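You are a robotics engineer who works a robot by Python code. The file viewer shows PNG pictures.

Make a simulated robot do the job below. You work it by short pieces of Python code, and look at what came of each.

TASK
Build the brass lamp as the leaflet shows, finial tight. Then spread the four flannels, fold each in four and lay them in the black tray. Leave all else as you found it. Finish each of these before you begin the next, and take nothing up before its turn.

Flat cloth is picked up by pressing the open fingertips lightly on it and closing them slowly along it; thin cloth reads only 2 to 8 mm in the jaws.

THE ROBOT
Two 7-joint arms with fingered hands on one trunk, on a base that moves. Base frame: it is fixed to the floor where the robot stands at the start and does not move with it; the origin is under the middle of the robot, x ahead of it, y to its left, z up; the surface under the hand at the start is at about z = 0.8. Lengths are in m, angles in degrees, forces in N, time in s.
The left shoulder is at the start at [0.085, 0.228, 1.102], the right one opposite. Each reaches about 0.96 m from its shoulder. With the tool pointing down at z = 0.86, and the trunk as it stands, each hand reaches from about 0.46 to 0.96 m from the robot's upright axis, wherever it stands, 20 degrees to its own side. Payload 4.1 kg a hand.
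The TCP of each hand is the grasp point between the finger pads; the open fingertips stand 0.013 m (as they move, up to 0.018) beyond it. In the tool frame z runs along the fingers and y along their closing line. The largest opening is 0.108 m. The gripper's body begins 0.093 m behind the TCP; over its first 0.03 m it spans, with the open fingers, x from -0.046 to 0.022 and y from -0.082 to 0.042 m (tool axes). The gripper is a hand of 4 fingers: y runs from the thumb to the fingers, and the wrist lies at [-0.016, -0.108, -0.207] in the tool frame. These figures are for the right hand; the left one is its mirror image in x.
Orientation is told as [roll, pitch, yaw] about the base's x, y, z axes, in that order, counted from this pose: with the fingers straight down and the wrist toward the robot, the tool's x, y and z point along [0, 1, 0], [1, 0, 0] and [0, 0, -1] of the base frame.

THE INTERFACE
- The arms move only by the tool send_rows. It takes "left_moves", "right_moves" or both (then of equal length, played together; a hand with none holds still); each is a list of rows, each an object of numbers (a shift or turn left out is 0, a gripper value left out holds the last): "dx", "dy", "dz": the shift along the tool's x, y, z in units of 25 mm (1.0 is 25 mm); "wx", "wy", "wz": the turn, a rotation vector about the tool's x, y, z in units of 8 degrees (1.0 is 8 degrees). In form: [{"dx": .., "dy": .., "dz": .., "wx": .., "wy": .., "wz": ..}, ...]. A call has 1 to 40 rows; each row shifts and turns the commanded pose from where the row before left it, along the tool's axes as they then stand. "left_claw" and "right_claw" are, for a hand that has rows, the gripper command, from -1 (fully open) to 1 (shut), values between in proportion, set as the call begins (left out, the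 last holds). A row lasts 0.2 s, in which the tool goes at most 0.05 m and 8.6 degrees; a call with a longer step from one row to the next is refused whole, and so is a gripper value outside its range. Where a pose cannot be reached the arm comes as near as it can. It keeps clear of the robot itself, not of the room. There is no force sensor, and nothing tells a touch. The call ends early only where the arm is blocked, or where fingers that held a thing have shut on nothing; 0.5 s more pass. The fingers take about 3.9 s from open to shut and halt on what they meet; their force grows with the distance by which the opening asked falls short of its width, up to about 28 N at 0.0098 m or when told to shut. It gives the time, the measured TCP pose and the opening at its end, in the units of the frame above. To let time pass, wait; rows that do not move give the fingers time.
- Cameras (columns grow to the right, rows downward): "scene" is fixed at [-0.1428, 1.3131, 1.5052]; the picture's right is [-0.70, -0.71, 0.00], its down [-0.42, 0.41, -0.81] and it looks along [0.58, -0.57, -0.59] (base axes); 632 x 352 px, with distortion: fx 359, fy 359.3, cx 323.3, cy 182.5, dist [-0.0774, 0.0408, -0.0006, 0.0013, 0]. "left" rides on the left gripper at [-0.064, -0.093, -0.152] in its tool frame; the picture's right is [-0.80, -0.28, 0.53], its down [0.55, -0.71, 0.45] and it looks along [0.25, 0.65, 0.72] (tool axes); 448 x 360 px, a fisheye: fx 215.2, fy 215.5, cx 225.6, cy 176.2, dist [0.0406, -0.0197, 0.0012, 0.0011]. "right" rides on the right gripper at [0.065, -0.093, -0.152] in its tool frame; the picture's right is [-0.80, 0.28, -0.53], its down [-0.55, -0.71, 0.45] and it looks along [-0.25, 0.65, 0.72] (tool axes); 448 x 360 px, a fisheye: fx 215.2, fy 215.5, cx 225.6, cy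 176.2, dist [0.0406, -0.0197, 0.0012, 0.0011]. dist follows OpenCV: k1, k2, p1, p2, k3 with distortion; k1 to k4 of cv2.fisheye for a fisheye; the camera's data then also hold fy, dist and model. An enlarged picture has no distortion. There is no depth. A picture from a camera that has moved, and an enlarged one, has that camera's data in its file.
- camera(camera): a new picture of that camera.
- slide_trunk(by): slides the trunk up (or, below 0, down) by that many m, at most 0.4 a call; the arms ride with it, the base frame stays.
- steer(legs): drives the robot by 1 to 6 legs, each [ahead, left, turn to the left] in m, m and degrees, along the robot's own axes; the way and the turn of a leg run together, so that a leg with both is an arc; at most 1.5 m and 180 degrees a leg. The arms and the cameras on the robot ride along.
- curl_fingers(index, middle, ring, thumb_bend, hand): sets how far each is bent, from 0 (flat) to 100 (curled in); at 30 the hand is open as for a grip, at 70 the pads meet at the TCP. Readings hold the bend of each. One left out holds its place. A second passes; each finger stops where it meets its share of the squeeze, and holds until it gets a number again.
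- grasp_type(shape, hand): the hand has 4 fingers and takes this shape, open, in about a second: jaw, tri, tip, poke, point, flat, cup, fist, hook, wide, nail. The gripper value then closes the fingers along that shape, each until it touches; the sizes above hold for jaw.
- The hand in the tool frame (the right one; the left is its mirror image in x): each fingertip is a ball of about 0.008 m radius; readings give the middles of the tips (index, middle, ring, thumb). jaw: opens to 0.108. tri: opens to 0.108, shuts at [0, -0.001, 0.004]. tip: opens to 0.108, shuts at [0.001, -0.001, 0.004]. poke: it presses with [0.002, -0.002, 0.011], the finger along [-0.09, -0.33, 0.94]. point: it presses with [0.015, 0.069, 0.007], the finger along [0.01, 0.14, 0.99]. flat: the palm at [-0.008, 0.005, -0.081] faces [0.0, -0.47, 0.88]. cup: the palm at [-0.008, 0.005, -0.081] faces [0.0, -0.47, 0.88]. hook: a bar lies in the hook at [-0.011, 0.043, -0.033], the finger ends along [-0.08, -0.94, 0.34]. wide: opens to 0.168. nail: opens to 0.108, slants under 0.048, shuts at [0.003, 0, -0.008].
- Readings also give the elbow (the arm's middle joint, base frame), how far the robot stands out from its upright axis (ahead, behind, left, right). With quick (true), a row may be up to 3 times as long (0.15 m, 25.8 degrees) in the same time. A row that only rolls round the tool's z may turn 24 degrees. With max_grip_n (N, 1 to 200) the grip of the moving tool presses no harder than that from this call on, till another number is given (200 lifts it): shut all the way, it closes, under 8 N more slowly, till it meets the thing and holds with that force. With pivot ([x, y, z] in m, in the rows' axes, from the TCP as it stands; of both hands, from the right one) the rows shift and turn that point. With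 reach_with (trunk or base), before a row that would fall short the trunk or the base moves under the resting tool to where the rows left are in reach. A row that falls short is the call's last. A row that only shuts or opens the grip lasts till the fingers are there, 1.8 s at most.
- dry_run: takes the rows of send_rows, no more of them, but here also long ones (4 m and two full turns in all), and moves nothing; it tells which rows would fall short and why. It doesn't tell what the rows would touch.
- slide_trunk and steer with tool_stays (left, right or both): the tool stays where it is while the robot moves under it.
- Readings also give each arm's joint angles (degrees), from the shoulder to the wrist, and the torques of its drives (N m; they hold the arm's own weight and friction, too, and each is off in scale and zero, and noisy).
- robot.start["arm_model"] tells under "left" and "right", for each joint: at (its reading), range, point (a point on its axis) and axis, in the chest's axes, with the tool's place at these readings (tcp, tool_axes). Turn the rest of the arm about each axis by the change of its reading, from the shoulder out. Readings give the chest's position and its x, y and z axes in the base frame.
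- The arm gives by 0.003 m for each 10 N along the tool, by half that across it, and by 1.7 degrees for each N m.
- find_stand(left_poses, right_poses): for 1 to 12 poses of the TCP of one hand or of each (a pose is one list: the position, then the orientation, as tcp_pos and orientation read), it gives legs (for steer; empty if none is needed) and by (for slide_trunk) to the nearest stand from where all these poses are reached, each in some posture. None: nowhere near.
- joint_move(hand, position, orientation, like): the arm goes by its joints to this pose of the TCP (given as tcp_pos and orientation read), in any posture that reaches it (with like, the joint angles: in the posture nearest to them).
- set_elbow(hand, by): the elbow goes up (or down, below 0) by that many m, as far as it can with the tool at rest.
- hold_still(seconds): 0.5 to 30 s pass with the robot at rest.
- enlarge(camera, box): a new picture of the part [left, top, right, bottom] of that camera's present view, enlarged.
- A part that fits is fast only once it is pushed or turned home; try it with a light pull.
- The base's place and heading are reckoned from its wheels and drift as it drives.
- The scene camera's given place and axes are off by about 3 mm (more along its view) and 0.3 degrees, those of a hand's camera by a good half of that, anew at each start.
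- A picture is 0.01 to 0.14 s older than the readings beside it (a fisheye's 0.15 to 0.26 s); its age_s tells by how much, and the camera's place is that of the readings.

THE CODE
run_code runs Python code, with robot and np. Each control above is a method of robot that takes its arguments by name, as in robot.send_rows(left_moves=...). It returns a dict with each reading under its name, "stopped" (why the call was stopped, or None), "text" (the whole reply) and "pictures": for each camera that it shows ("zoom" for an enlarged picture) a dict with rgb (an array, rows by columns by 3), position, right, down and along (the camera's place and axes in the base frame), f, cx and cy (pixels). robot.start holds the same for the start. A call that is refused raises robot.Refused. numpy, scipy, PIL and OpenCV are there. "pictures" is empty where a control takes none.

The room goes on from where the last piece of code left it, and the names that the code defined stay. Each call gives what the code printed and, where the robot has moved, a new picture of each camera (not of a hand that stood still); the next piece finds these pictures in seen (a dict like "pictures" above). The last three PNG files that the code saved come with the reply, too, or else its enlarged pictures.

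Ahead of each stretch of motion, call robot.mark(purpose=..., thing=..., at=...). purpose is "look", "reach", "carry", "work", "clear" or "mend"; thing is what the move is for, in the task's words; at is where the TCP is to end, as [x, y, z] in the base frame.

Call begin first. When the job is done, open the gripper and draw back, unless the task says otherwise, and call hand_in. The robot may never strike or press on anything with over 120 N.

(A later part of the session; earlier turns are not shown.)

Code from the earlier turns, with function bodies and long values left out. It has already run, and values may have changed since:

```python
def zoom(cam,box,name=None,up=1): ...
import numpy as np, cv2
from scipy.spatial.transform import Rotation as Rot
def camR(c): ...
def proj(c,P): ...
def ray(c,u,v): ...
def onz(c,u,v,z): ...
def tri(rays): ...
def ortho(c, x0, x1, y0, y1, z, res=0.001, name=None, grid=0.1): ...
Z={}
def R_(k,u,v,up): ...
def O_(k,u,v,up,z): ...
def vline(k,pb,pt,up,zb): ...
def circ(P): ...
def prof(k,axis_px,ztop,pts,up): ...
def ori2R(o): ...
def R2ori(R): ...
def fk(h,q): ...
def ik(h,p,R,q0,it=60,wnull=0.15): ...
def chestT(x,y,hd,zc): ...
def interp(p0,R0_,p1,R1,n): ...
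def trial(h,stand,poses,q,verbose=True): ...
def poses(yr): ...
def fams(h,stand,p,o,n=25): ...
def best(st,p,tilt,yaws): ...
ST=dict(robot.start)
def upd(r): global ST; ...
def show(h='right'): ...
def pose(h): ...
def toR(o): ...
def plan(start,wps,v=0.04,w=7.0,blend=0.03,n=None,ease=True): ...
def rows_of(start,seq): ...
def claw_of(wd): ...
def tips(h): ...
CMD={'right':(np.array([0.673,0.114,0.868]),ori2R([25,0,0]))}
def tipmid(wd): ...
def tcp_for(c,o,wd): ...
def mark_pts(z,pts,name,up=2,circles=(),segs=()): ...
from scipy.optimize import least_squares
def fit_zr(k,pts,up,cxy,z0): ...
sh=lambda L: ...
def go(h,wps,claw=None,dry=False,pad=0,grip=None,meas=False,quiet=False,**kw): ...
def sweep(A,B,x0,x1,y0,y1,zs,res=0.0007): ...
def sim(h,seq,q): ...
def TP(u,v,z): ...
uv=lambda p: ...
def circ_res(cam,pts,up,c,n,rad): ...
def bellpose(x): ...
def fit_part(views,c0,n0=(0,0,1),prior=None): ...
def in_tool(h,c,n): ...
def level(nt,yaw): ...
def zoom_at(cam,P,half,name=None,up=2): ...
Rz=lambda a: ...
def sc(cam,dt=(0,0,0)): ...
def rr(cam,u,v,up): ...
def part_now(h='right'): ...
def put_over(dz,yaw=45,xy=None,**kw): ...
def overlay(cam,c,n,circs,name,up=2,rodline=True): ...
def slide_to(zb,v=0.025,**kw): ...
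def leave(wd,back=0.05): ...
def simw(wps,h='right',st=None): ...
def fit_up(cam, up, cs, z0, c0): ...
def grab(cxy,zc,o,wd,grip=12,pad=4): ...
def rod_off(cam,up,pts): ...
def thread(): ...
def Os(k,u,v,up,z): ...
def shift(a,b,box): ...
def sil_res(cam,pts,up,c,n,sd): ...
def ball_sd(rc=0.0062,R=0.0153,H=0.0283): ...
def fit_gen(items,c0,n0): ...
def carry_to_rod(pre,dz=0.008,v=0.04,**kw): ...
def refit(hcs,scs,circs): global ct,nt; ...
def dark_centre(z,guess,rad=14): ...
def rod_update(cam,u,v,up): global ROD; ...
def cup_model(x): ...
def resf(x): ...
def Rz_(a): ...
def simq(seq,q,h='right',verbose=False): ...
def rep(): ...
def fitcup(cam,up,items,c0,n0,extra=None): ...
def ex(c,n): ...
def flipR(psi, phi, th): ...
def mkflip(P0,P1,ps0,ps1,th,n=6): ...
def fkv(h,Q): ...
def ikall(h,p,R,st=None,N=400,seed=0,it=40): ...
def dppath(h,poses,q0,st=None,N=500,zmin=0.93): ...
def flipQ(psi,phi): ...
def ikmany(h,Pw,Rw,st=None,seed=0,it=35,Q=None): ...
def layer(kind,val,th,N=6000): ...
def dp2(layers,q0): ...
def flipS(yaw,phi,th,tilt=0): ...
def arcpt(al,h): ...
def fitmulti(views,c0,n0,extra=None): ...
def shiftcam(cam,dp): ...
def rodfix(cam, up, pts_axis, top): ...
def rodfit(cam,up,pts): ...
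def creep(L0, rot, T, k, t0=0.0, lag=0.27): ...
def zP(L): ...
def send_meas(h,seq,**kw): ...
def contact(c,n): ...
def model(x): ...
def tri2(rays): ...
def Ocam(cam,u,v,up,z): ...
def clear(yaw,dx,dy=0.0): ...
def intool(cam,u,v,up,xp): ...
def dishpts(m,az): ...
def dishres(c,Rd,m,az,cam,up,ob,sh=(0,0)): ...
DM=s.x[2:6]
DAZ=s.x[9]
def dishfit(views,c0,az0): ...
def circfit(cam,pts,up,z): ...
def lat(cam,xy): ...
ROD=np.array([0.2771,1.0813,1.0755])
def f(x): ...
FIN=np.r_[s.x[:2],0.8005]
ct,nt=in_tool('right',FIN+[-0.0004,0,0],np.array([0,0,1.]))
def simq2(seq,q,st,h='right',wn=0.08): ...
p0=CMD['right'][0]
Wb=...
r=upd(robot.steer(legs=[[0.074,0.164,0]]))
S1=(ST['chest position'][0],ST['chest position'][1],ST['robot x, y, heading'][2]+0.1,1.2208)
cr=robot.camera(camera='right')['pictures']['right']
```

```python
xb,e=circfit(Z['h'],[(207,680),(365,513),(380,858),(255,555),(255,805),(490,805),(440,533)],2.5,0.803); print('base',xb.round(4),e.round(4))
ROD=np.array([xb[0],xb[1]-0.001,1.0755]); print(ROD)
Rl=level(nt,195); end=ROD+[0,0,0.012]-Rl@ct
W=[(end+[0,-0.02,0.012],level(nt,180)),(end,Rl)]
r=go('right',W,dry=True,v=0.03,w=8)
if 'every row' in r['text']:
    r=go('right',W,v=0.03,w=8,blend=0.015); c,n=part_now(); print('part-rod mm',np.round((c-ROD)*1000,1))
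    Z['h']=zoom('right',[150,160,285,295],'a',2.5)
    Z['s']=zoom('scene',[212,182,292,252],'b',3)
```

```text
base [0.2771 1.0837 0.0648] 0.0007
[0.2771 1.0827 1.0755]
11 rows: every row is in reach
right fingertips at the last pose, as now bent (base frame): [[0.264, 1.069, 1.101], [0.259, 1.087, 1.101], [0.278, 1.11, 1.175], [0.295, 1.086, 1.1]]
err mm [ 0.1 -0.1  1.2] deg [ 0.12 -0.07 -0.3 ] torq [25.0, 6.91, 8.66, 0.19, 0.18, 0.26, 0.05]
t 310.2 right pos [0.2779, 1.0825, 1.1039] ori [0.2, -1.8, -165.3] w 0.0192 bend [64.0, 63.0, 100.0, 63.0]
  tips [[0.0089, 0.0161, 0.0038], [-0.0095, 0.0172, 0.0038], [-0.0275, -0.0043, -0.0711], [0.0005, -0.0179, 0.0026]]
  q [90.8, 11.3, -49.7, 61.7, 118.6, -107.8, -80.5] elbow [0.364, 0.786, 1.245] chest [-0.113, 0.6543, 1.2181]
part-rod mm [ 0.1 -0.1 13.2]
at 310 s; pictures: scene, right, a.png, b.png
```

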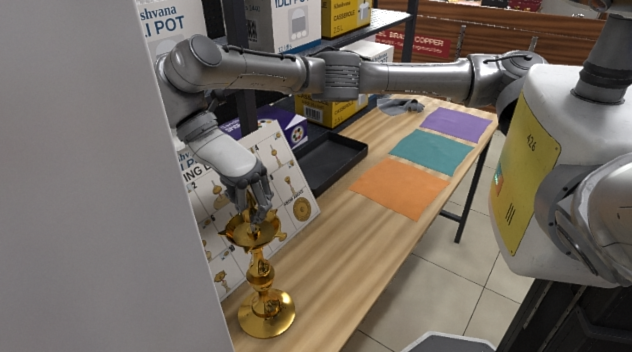

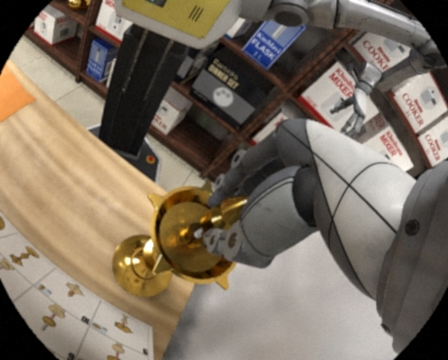

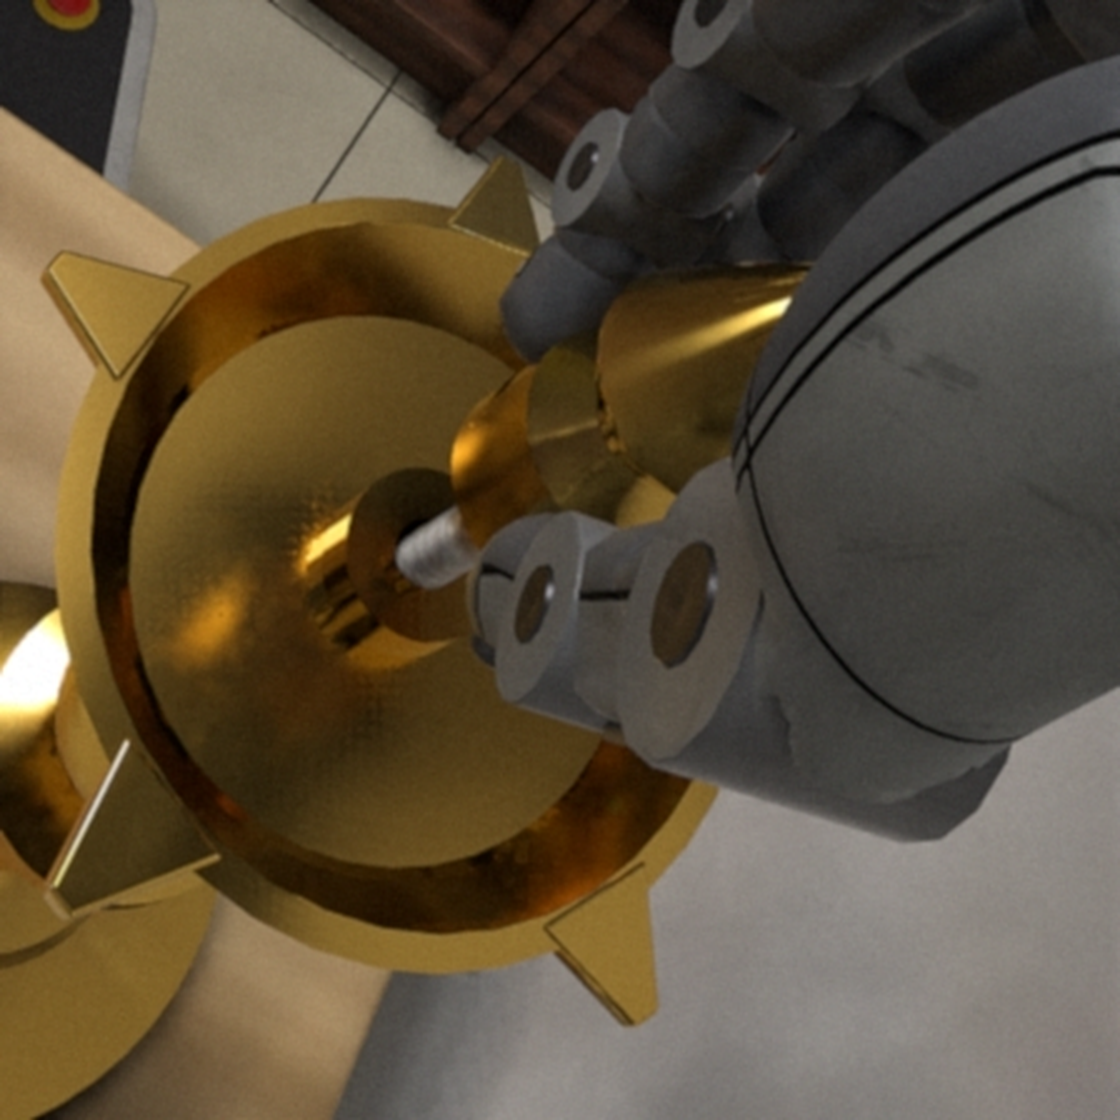

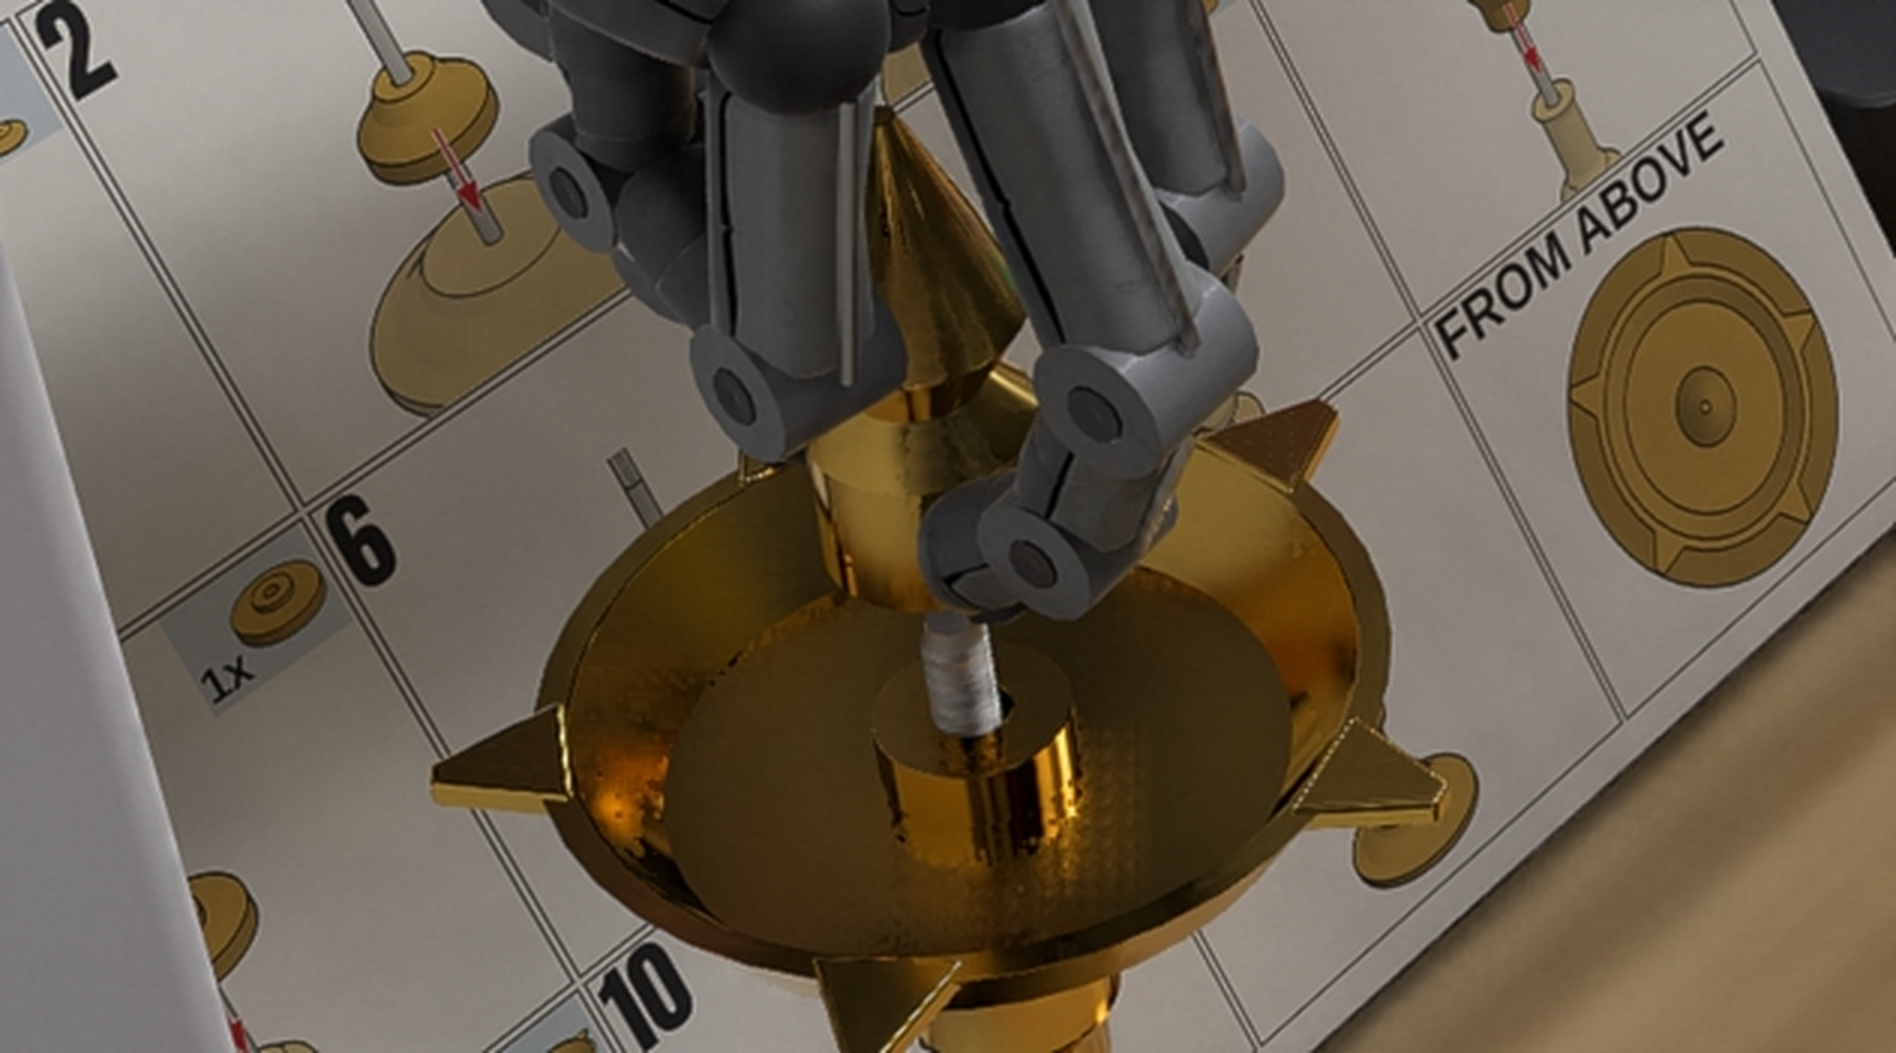

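```python
obh={(1,'t'):(502,161),(1,'+'):(450,222),(2,'t'):(56,264),(2,'-'):(188,286),(2,'+'):(118,375),(3,'t'):(58,903),(3,'-'):(127,742),(3,'+'):(218,857),(4,'t'):(643,1018),(4,'-'):(548,927),(4,'+'):(642,865)}
obs_={(4,'t'):(434,778),(4,'+'):(566,797),(4,'-'):(560,707),(1,'t'):(1441,795),(1,'-'):(1296,808),(1,'+'):(1355,720),(2,'t'):(1328,405),(2,'-'):(1293,488),(2,'+'):(1205,437),(0,'-'):(817,960),(0,'+'):(960,963)}
cs0=sc(Z['s']); Zu=np.array([0,0,1.]); c0,n0=part_now()
def f(x):
    hub=x[:3]; az=x[3]; rod=x[4:6]; cs=shiftcam(cs0,x[6:9]); c=x[9:12]; n=np.r_[x[12:14],1]; n=n/np.linalg.norm(n); out=[]
    out+=list(np.array(dishres(hub,np.eye(3),DM,az,Z['h'],2.5,obh))/7)+list(np.array(dishres(hub,np.eye(3),DM,az+DAZ,cs,3,obs_))/8.5)
    rb=np.r_[rod,hub[2]]
    o2=circ_res(Z['h'],[(396,558),(430,588),(412,535),(406,578)],2.5,rb,Zu,0.0039)+circ_res(cs,[(968,737),(935,716),(1002,716),(948,733)],3,rb,Zu,0.0039)
    o2+=circ_res(Z['h'],[(451,470),(465,528),(470,420)],2.5,c,n,0.0133)+circ_res(Z['h'],[(527,425),(550,495),(560,347)],2.5,c+n*x[14],n,0.0133)+circ_res(Z['h'],[(598,355),(625,450),(670,490),(630,285)],2.5,c+n*0.0345,n,0.0137)
    o2+=circ_res(cs,[(845,590),(900,610),(825,555)],3,c,n,0.0133)+circ_res(cs,[(806,450),(840,485),(910,493)],3,c+n*x[14],n,0.0133)+circ_res(cs,[(1026,322),(960,378),(910,387)],3,c+n*0.0345,n,0.0137)
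    out+=list(np.array(o2)*1000)+list(((proj(cs,np.array([c+n*0.0635]))[0]+0.5)*3-0.5-[884,114])/8.5)+list(x[6:9]*100)
    return out
s=least_squares(f,np.r_[ROD[:2],1.062,135,ROD[:2],0,0,0,c0,0,0,0.018],x_scale=[1e-3]*3+[1]+[1e-3]*8+[0.02,0.02,1e-3]); x=s.x
print('hub',x[:3].round(4),'az',x[3].round(1),'rod',x[4:6].round(4),'scene shift',x[6:9].round(4),'fin',x[9:12].round(4),x[12:15].round(4),'maxres',np.abs(s.fun).max().round(2))
cs=shiftcam(cs0,x[6:9]); o_,d_=rr(cs,952,622,3); t=((x[4:6]-o_[:2])@d_[:2])/(d_[:2]@d_[:2]); print('rod top',(o_+d_*t).round(4))
print('fin-rod mm',((x[9:11]-x[4:6])*1000).round(2),'prior',c0.round(4),n0.round(3))
```

```text
hub [0.2793 1.0823 1.0606] az 135.2 rod [0.2795 1.083 ] scene shift [ 0.0054  0.0006 -0.0025] fin [0.2784 1.0841 1.0898] [-0.0184 -0.0151  0.0183] maxres 1.2
rod top [0.2796 1.0832 1.0749]
fin-rod mm [-1.17  1.1 ] prior [0.2772 1.0826 1.0887] [-0.001 -0.002  1.   ]
at 310 s; pictures: none, as the robot has not moved
```

```python
ROD=np.array([x[4],x[5],1.0749]); HUBZ=x[2]; SCD=x[6:9].copy()
n=np.r_[x[12:14]*0.8,1]; n/=np.linalg.norm(n); ct,nt=in_tool('right',x[9:12],n); print(ct,nt)
robot.mark(purpose='work',thing='finial: screw it on',at=list(ROD+[0,0,0.012]))
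put_over(0.0015,yaw=195,v=0.005)
e0=(pose('right')[0]-CMD['right'][0])[2]; tq0=np.array(ST['right_joint torques'])
put_over(-0.005,yaw=195,v=0.002)
print('resist mm',((pose('right')[0]-CMD['right'][0])[2]-e0)*1000, np.array(ST['right_joint torques'])-tq0)
Z['h']=zoom('right',[170,180,255,265],'a',2)
Z['s']=zoom('scene',[222,195,284,245],'b',2)
```

```text
[-0.0015 -0.0013  0.0141] [ 0.0114  0.0487 -0.9987]
err mm [ 0.3 -0.8  1.1] deg [-0.26  0.04  0.01] torq [25.58, 6.54, 9.32, -0.52, 0.08, 0.08, 0.12]
part-rod mm [ 0.2 -0.9  1.4] axis [0.002 0.007 1.   ] w 0.0194
err mm [ 0.5 -0.5  1.1] deg [-0.11  0.09  0.31] torq [25.22, 7.13, 8.95, -0.96, 0.21, 0.06, 0.05]
part-rod mm [ 0.2  0.4 -5. ] axis [ 0.001 -0.003  1.   ] w 0.0192
resist mm -0.05534606815715826 [-0.36  0.59 -0.37 -0.44  0.13 -0.02 -0.07]
at 313 s; pictures: scene, right, a.png, b.png
```

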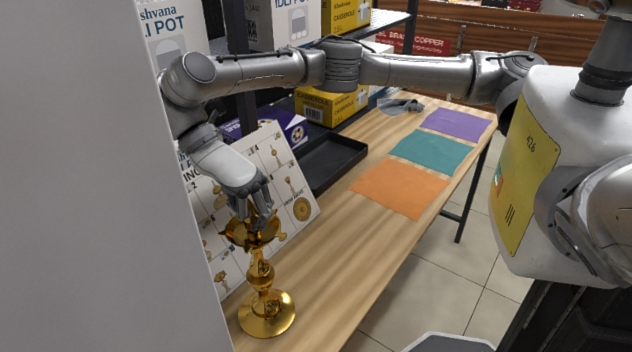

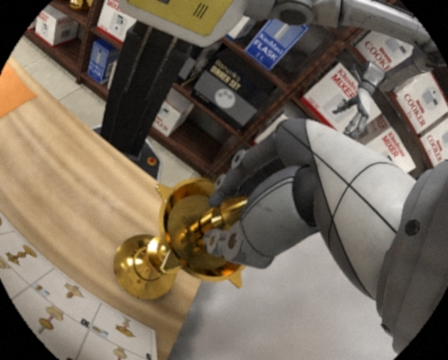

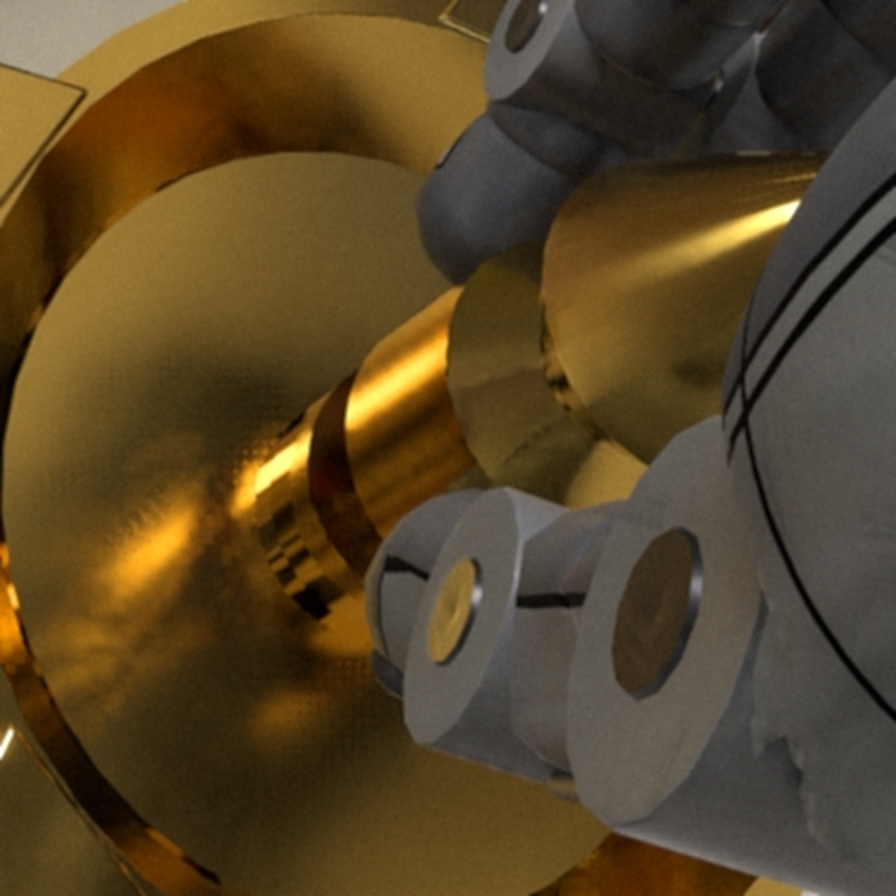

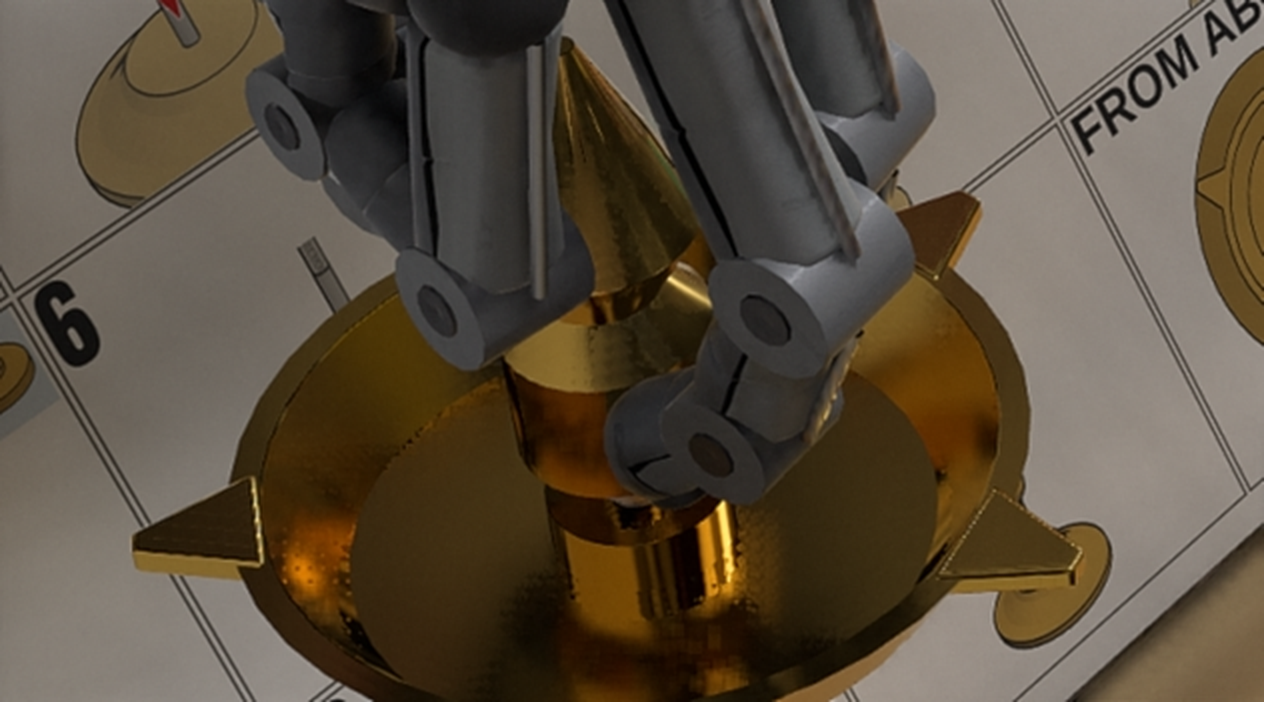

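```python
z0=pose('right')[0][2]
r=go('right',[(CMD['right'][0]-[0,0,0.004],None)],v=0.002,quiet=True)
print('moved',(pose('right')[0][2]-z0)*1000,'resist mm',((pose('right')[0]-CMD['right'][0])[2]-e0)*1000, np.array(ST['right_joint torques'])-tq0)
Z['h']=zoom('right',[170,180,255,265],'a',2)
Z['s']=zoom('scene',[222,195,284,245],'b',2)
```

```text
err mm [ 0.2 -0.7  1.6] deg [-0.11  0.09  0.31] torq [25.37, 7.85, 9.18, -1.0, 0.24, 0.07, 0.03]
moved -3.5000000000000586 resist mm 0.4446539318427867 [-0.21  1.31 -0.14 -0.48  0.16 -0.01 -0.09]
at 314 s; pictures: scene, right, a.png, b.png
```

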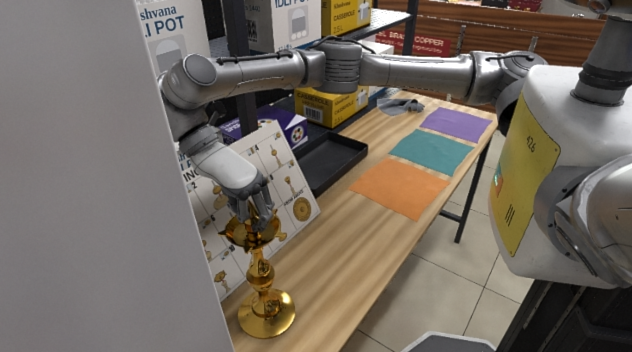

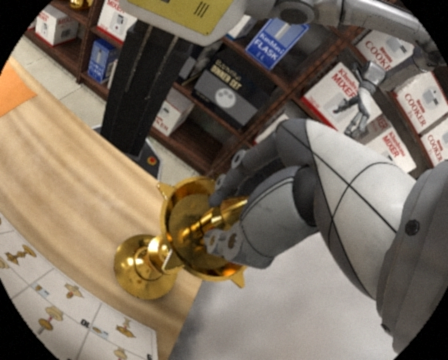

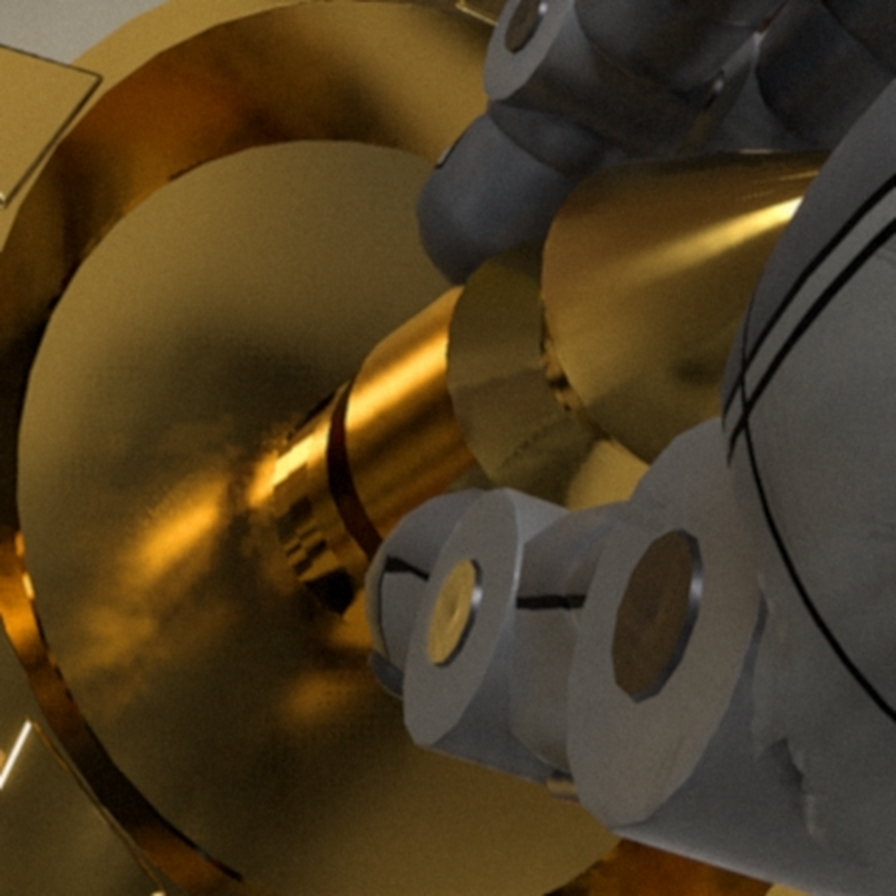

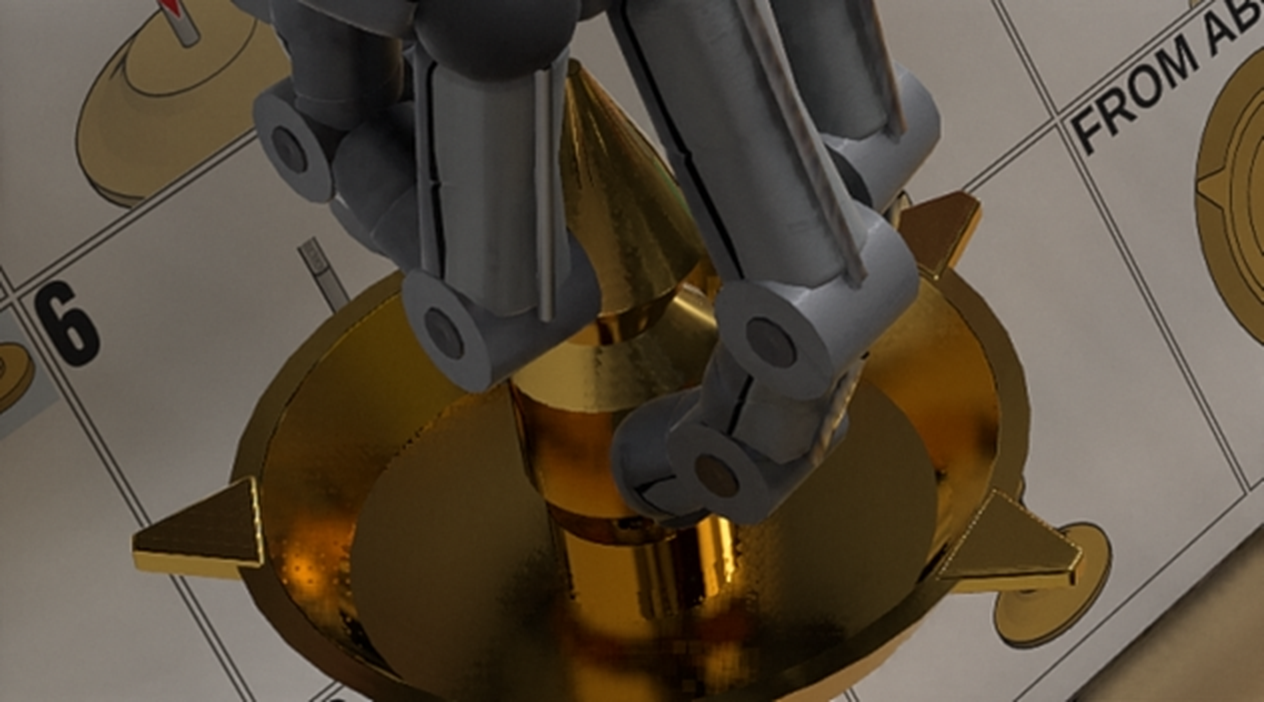

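```python
z0=pose('right')[0][2]
r=go('right',[(CMD['right'][0]-[0,0,0.003],None)],v=0.002,quiet=True)
print('moved',(pose('right')[0][2]-z0)*1000,'resist mm',((pose('right')[0]-CMD['right'][0])[2]-e0)*1000, np.array(ST['right_joint torques'])-tq0, 'bottom z',part_now()[0])
Z['h']=zoom('right',[170,180,255,265],'a',2)
Z['s']=zoom('scene',[222,195,284,245],'b',2)
```

```text
err mm [ 0.2 -0.7  2.3] deg [-0.09 -0.01 -0.19] torq [23.5, 6.47, 7.57, -0.86, 0.2, -0.03, 0.09]
moved -2.2999999999999687 resist mm 1.1446539318427096 [-2.08 -0.07 -1.75 -0.34  0.12 -0.11 -0.03] bottom z [0.2795 1.0832 1.0641]
at 315 s; pictures: scene, a.png, b.png
```

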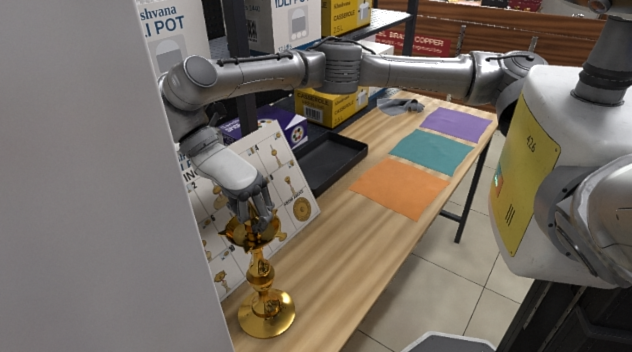

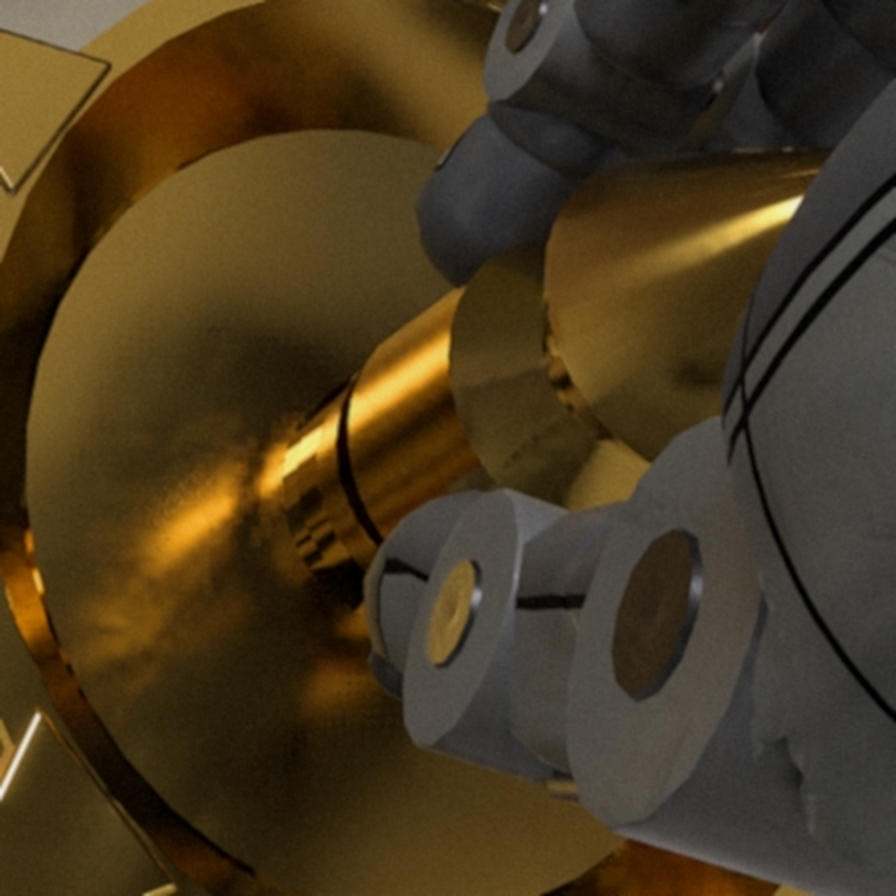

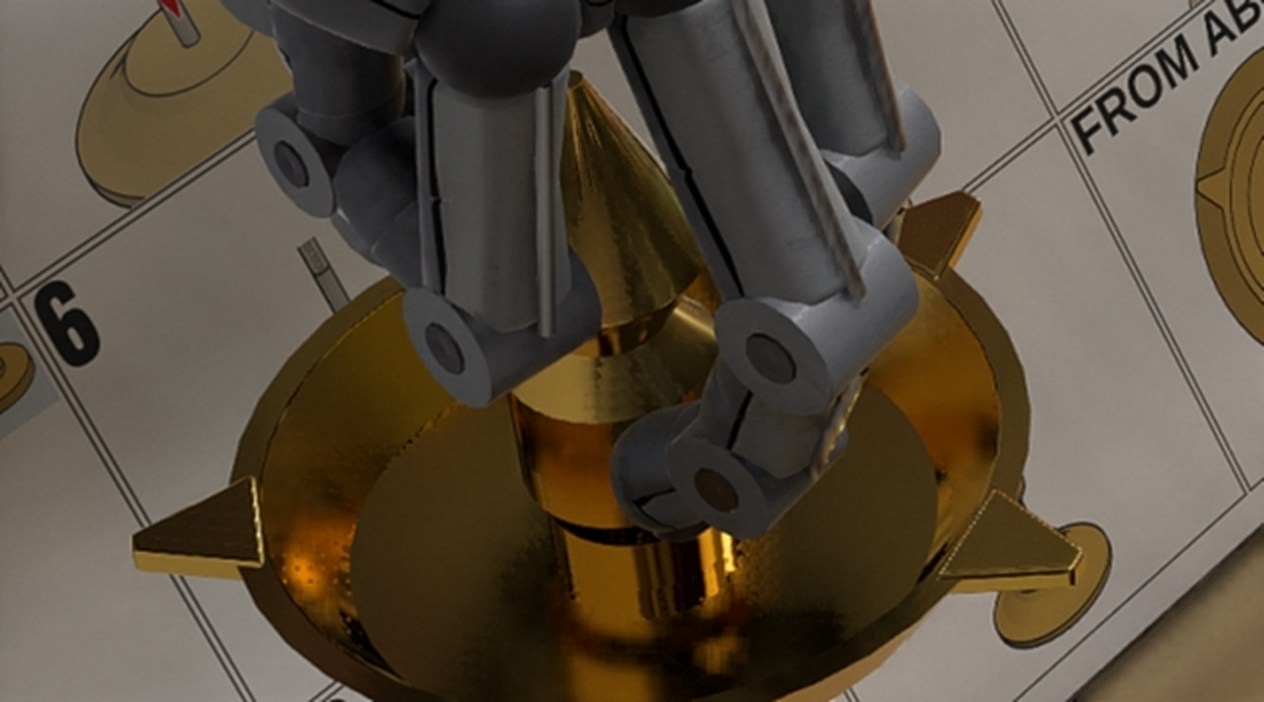

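```python
def turn_about(h,ax_xy,deg,dz,w=8.0,**kw):
    p,R=CMD[h]; n_=int(np.ceil(abs(deg)/w))+1; vel=np.ones(n_); vel[0]=vel[-1]=0.5; tt=np.cumsum(vel)/vel.sum(); a=np.r_[ax_xy,0]
    seq=[(a+Rz_(deg*t)@(p-a)+[0,0,dz*t],Rz_(deg*t)@R) for t in tt]
    rows=rows_of(CMD[h],seq)
    if kw.pop('dry',False): return robot.dry_run(**{h+'_moves':rows})['text']
    r=upd(robot.send_rows(**{h+'_moves':rows},**kw)); CMD[h]=pose(h) if r['stopped'] else seq[-1]
    p,R=pose(h); print('err mm',np.round((p-CMD[h][0])*1000,1),'deg',np.round(np.degrees(Rot.from_matrix(R@CMD[h][1].T).as_rotvec()),2),'torq',ST[h+'_joint torques'],'q',ST[h+'_joint angles'],'el',ST[h+'_elbow'])
axc=(CMD['right'][0]+CMD['right'][1]@np.array([-0.0014,-0.0005,0.0034]))[:2]; print(axc)
t=turn_about('right',axc,-185,-0.0007,dry=True); print(t)
if 'every row' in t:
    turn_about('right',axc,-185,-0.0007); print('bottom',part_now()[0].round(4),ST['right_width'],ST['right_fingertips'])
    Z['h']=zoom('right',[170,180,255,265],'a',2)
    Z['s']=zoom('scene',[222,195,284,245],'b',2)
```

```text
[0.279  1.0839]
every row is in reach
right fingertips at the last pose, as now bent (base frame): [[0.295, 1.097, 1.074], [0.299, 1.078, 1.074], [0.278, 1.056, 1.148], [0.263, 1.082, 1.074]]
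err mm [-1.3 -0.6  2.8] deg [ 0.52 -0.13  0.03] torq [21.65, 10.46, 8.37, -6.62, -2.4, -1.01, 0.17] q [109.6, 19.2, -90.0, 106.6, 74.4, -95.3, 134.9] el [0.356, 0.767, 1.364]
bottom [0.2774 1.0833 1.0638] 0.0198 [[0.0095, 0.0138, 0.0044], [-0.0087, 0.0159, 0.0037], [-0.0275, -0.0043, -0.0711], [-0.001, -0.0192, 0.0028]]
at 321 s; pictures: scene, right, a.png, b.png
```

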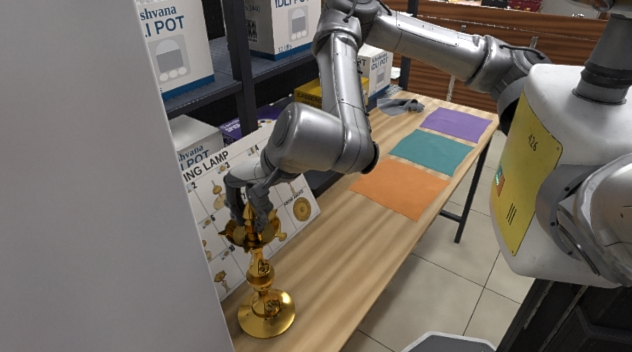

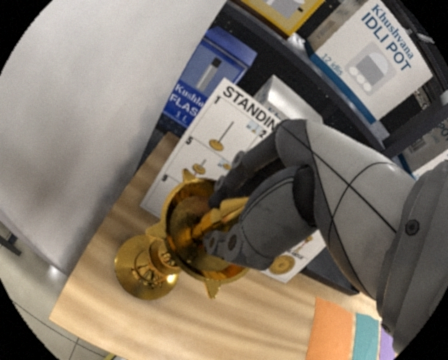

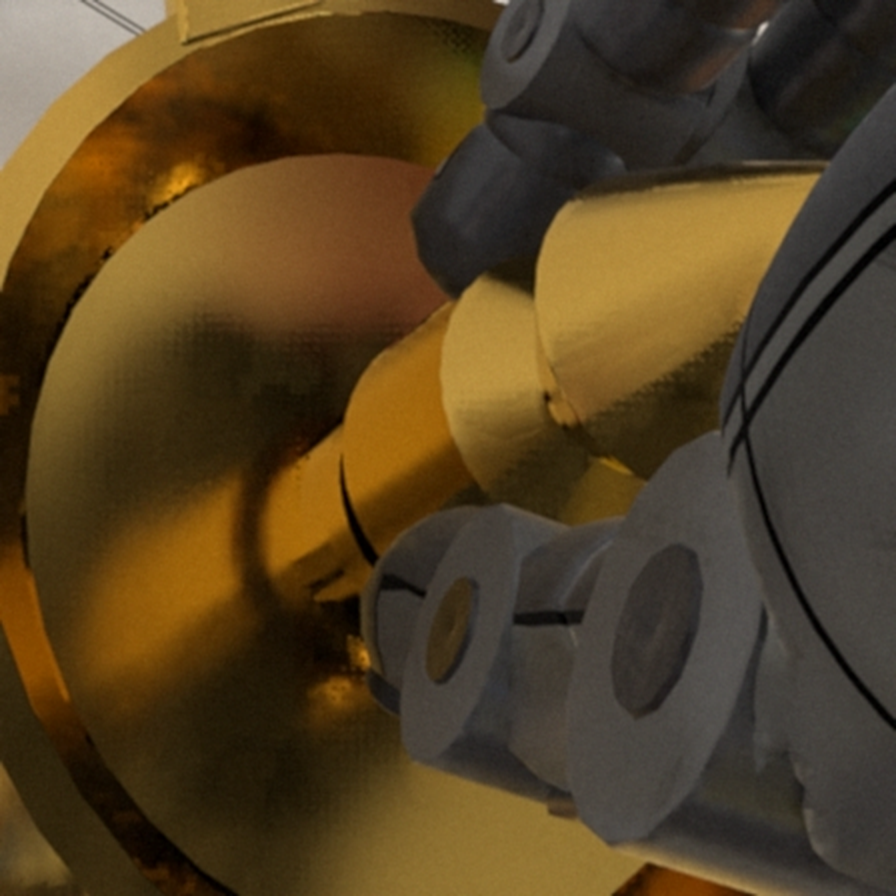

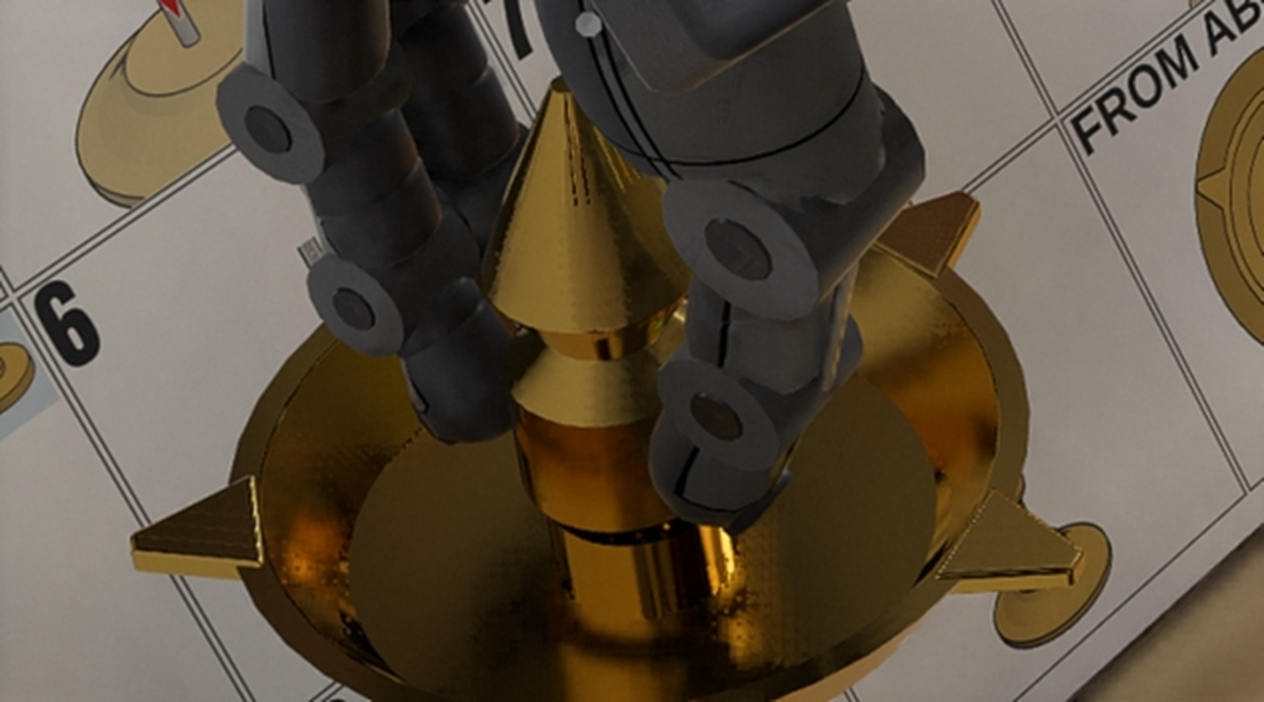

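```python
p,R=pose('right'); T=np.array(ST['right_fingertips']); print('axis by tips',(p+R@np.array([-0.0006,-0.0019,0.0034])).round(4),'cmd',(CMD['right'][0]+CMD['right'][1]@np.array([-0.0014,-0.0005,0.0034])).round(4))
C195=np.array([0.2790,1.0839]); C10=np.array([0.2770,1.0832]); cT=np.array([-0.001,-0.0003,0])
def scr_pose(yaw,z):
    s_=(1-np.cos(np.radians(yaw-10)))/2; R=ori2R([0,0,yaw]); return np.r_[C10+(C195-C10)*s_,z]-R@cT,R
def sweep(y0,y1,z0,z1,w):
    n_=int(np.ceil(abs(y1-y0)/w))+1; vel=np.ones(n_); vel[0]=vel[-1]=0.5; tt=np.cumsum(vel)/vel.sum()
    return [scr_pose(y0+(y1-y0)*t,z0+(z1-z0)*t) for t in tt]
def clean(rows): return [{k:v for k,v in r_.items() if abs(v)>1e-4} for r_ in rows]
def sendseq(h,seq,dry=False,**kw):
    rows=clean(rows_of(CMD[h],seq))
    if dry: return robot.dry_run(**{h+'_moves':rows})['text']
    r=upd(robot.send_rows(**{h+'_moves':rows},**kw)); CMD[h]=pose(h) if r['stopped'] else seq[-1]
    p,R=pose(h); print('t',ST['time'],'err mm',np.round((p-CMD[h][0])*1000,1),'deg',np.round(np.degrees(Rot.from_matrix(R@CMD[h][1].T).as_rotvec()),2),'w',ST[h+'_width'],'torq',ST[h+'_joint torques'])
ZS=1.0755
seq=[CMD['right']]*3+[scr_pose(10,ZS)]+sweep(10,195,ZS,ZS,15)
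print(sendseq('right',seq,dry=True))
```

```text
axis by tips [0.2762 1.0839 1.0745] cmd [0.279  1.0839 1.0718]
every row is in reach
right fingertips at the last pose, as now bent (base frame): [[0.269, 1.07, 1.074], [0.263, 1.087, 1.074], [0.277, 1.109, 1.149], [0.298, 1.088, 1.075]]
at 321 s; pictures: scene
```

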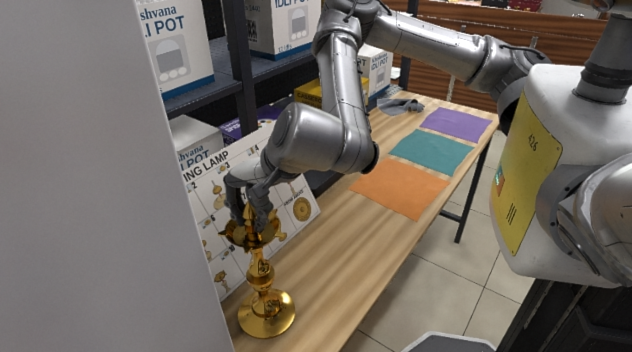

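```python
robot.mark(purpose='work',thing='finial: screw it on',at=list(scr_pose(10,ZS)[0]))
def back(z,y0=10,y1=195,w=15):
    sendseq('right',[CMD['right']]*3+[scr_pose(y0,z)]+sweep(y0,y1,z,z,w),right_claw=claw_of(0.037))
def fwd(z,y0=195,y1=10,w=11,grip=15,dz=-0.0007):
    sendseq('right',[CMD['right']]*5+sweep(y0,y1,z,z+dz,w),right_claw=1,max_grip_n=grip)
back(ZS); print(ST['right_joint angles'])
Z['s0']=zoom('scene',[222,195,284,245],'a',2)
fwd(ZS); print(ST['right_fingertips'])
Z['s']=zoom('scene',[222,195,284,245],'b',2)
```

```text
t 325.6 err mm [ 0.3 -0.8  2.6] deg [ 0.17  0.15 -0.  ] w 0.0365 torq [23.89, 6.75, 8.55, -1.4, 0.06, 0.12, 0.03]
[95.2, 14.7, -63.9, 63.3, 127.3, -98.6, -86.3]
t 331.5 err mm [-0.1 -0.3  2.9] deg [ 0.03 -0.2   0.  ] w 0.0178 torq [20.98, 9.0, 8.32, -5.87, -1.8, -0.63, 0.11]
[[0.01, 0.0156, 0.0038], [-0.0096, 0.0171, 0.0034], [-0.0268, -0.0045, -0.0707], [-0.0004, -0.0176, 0.0027]]
at 331 s; pictures: scene, a.png, b.png
```

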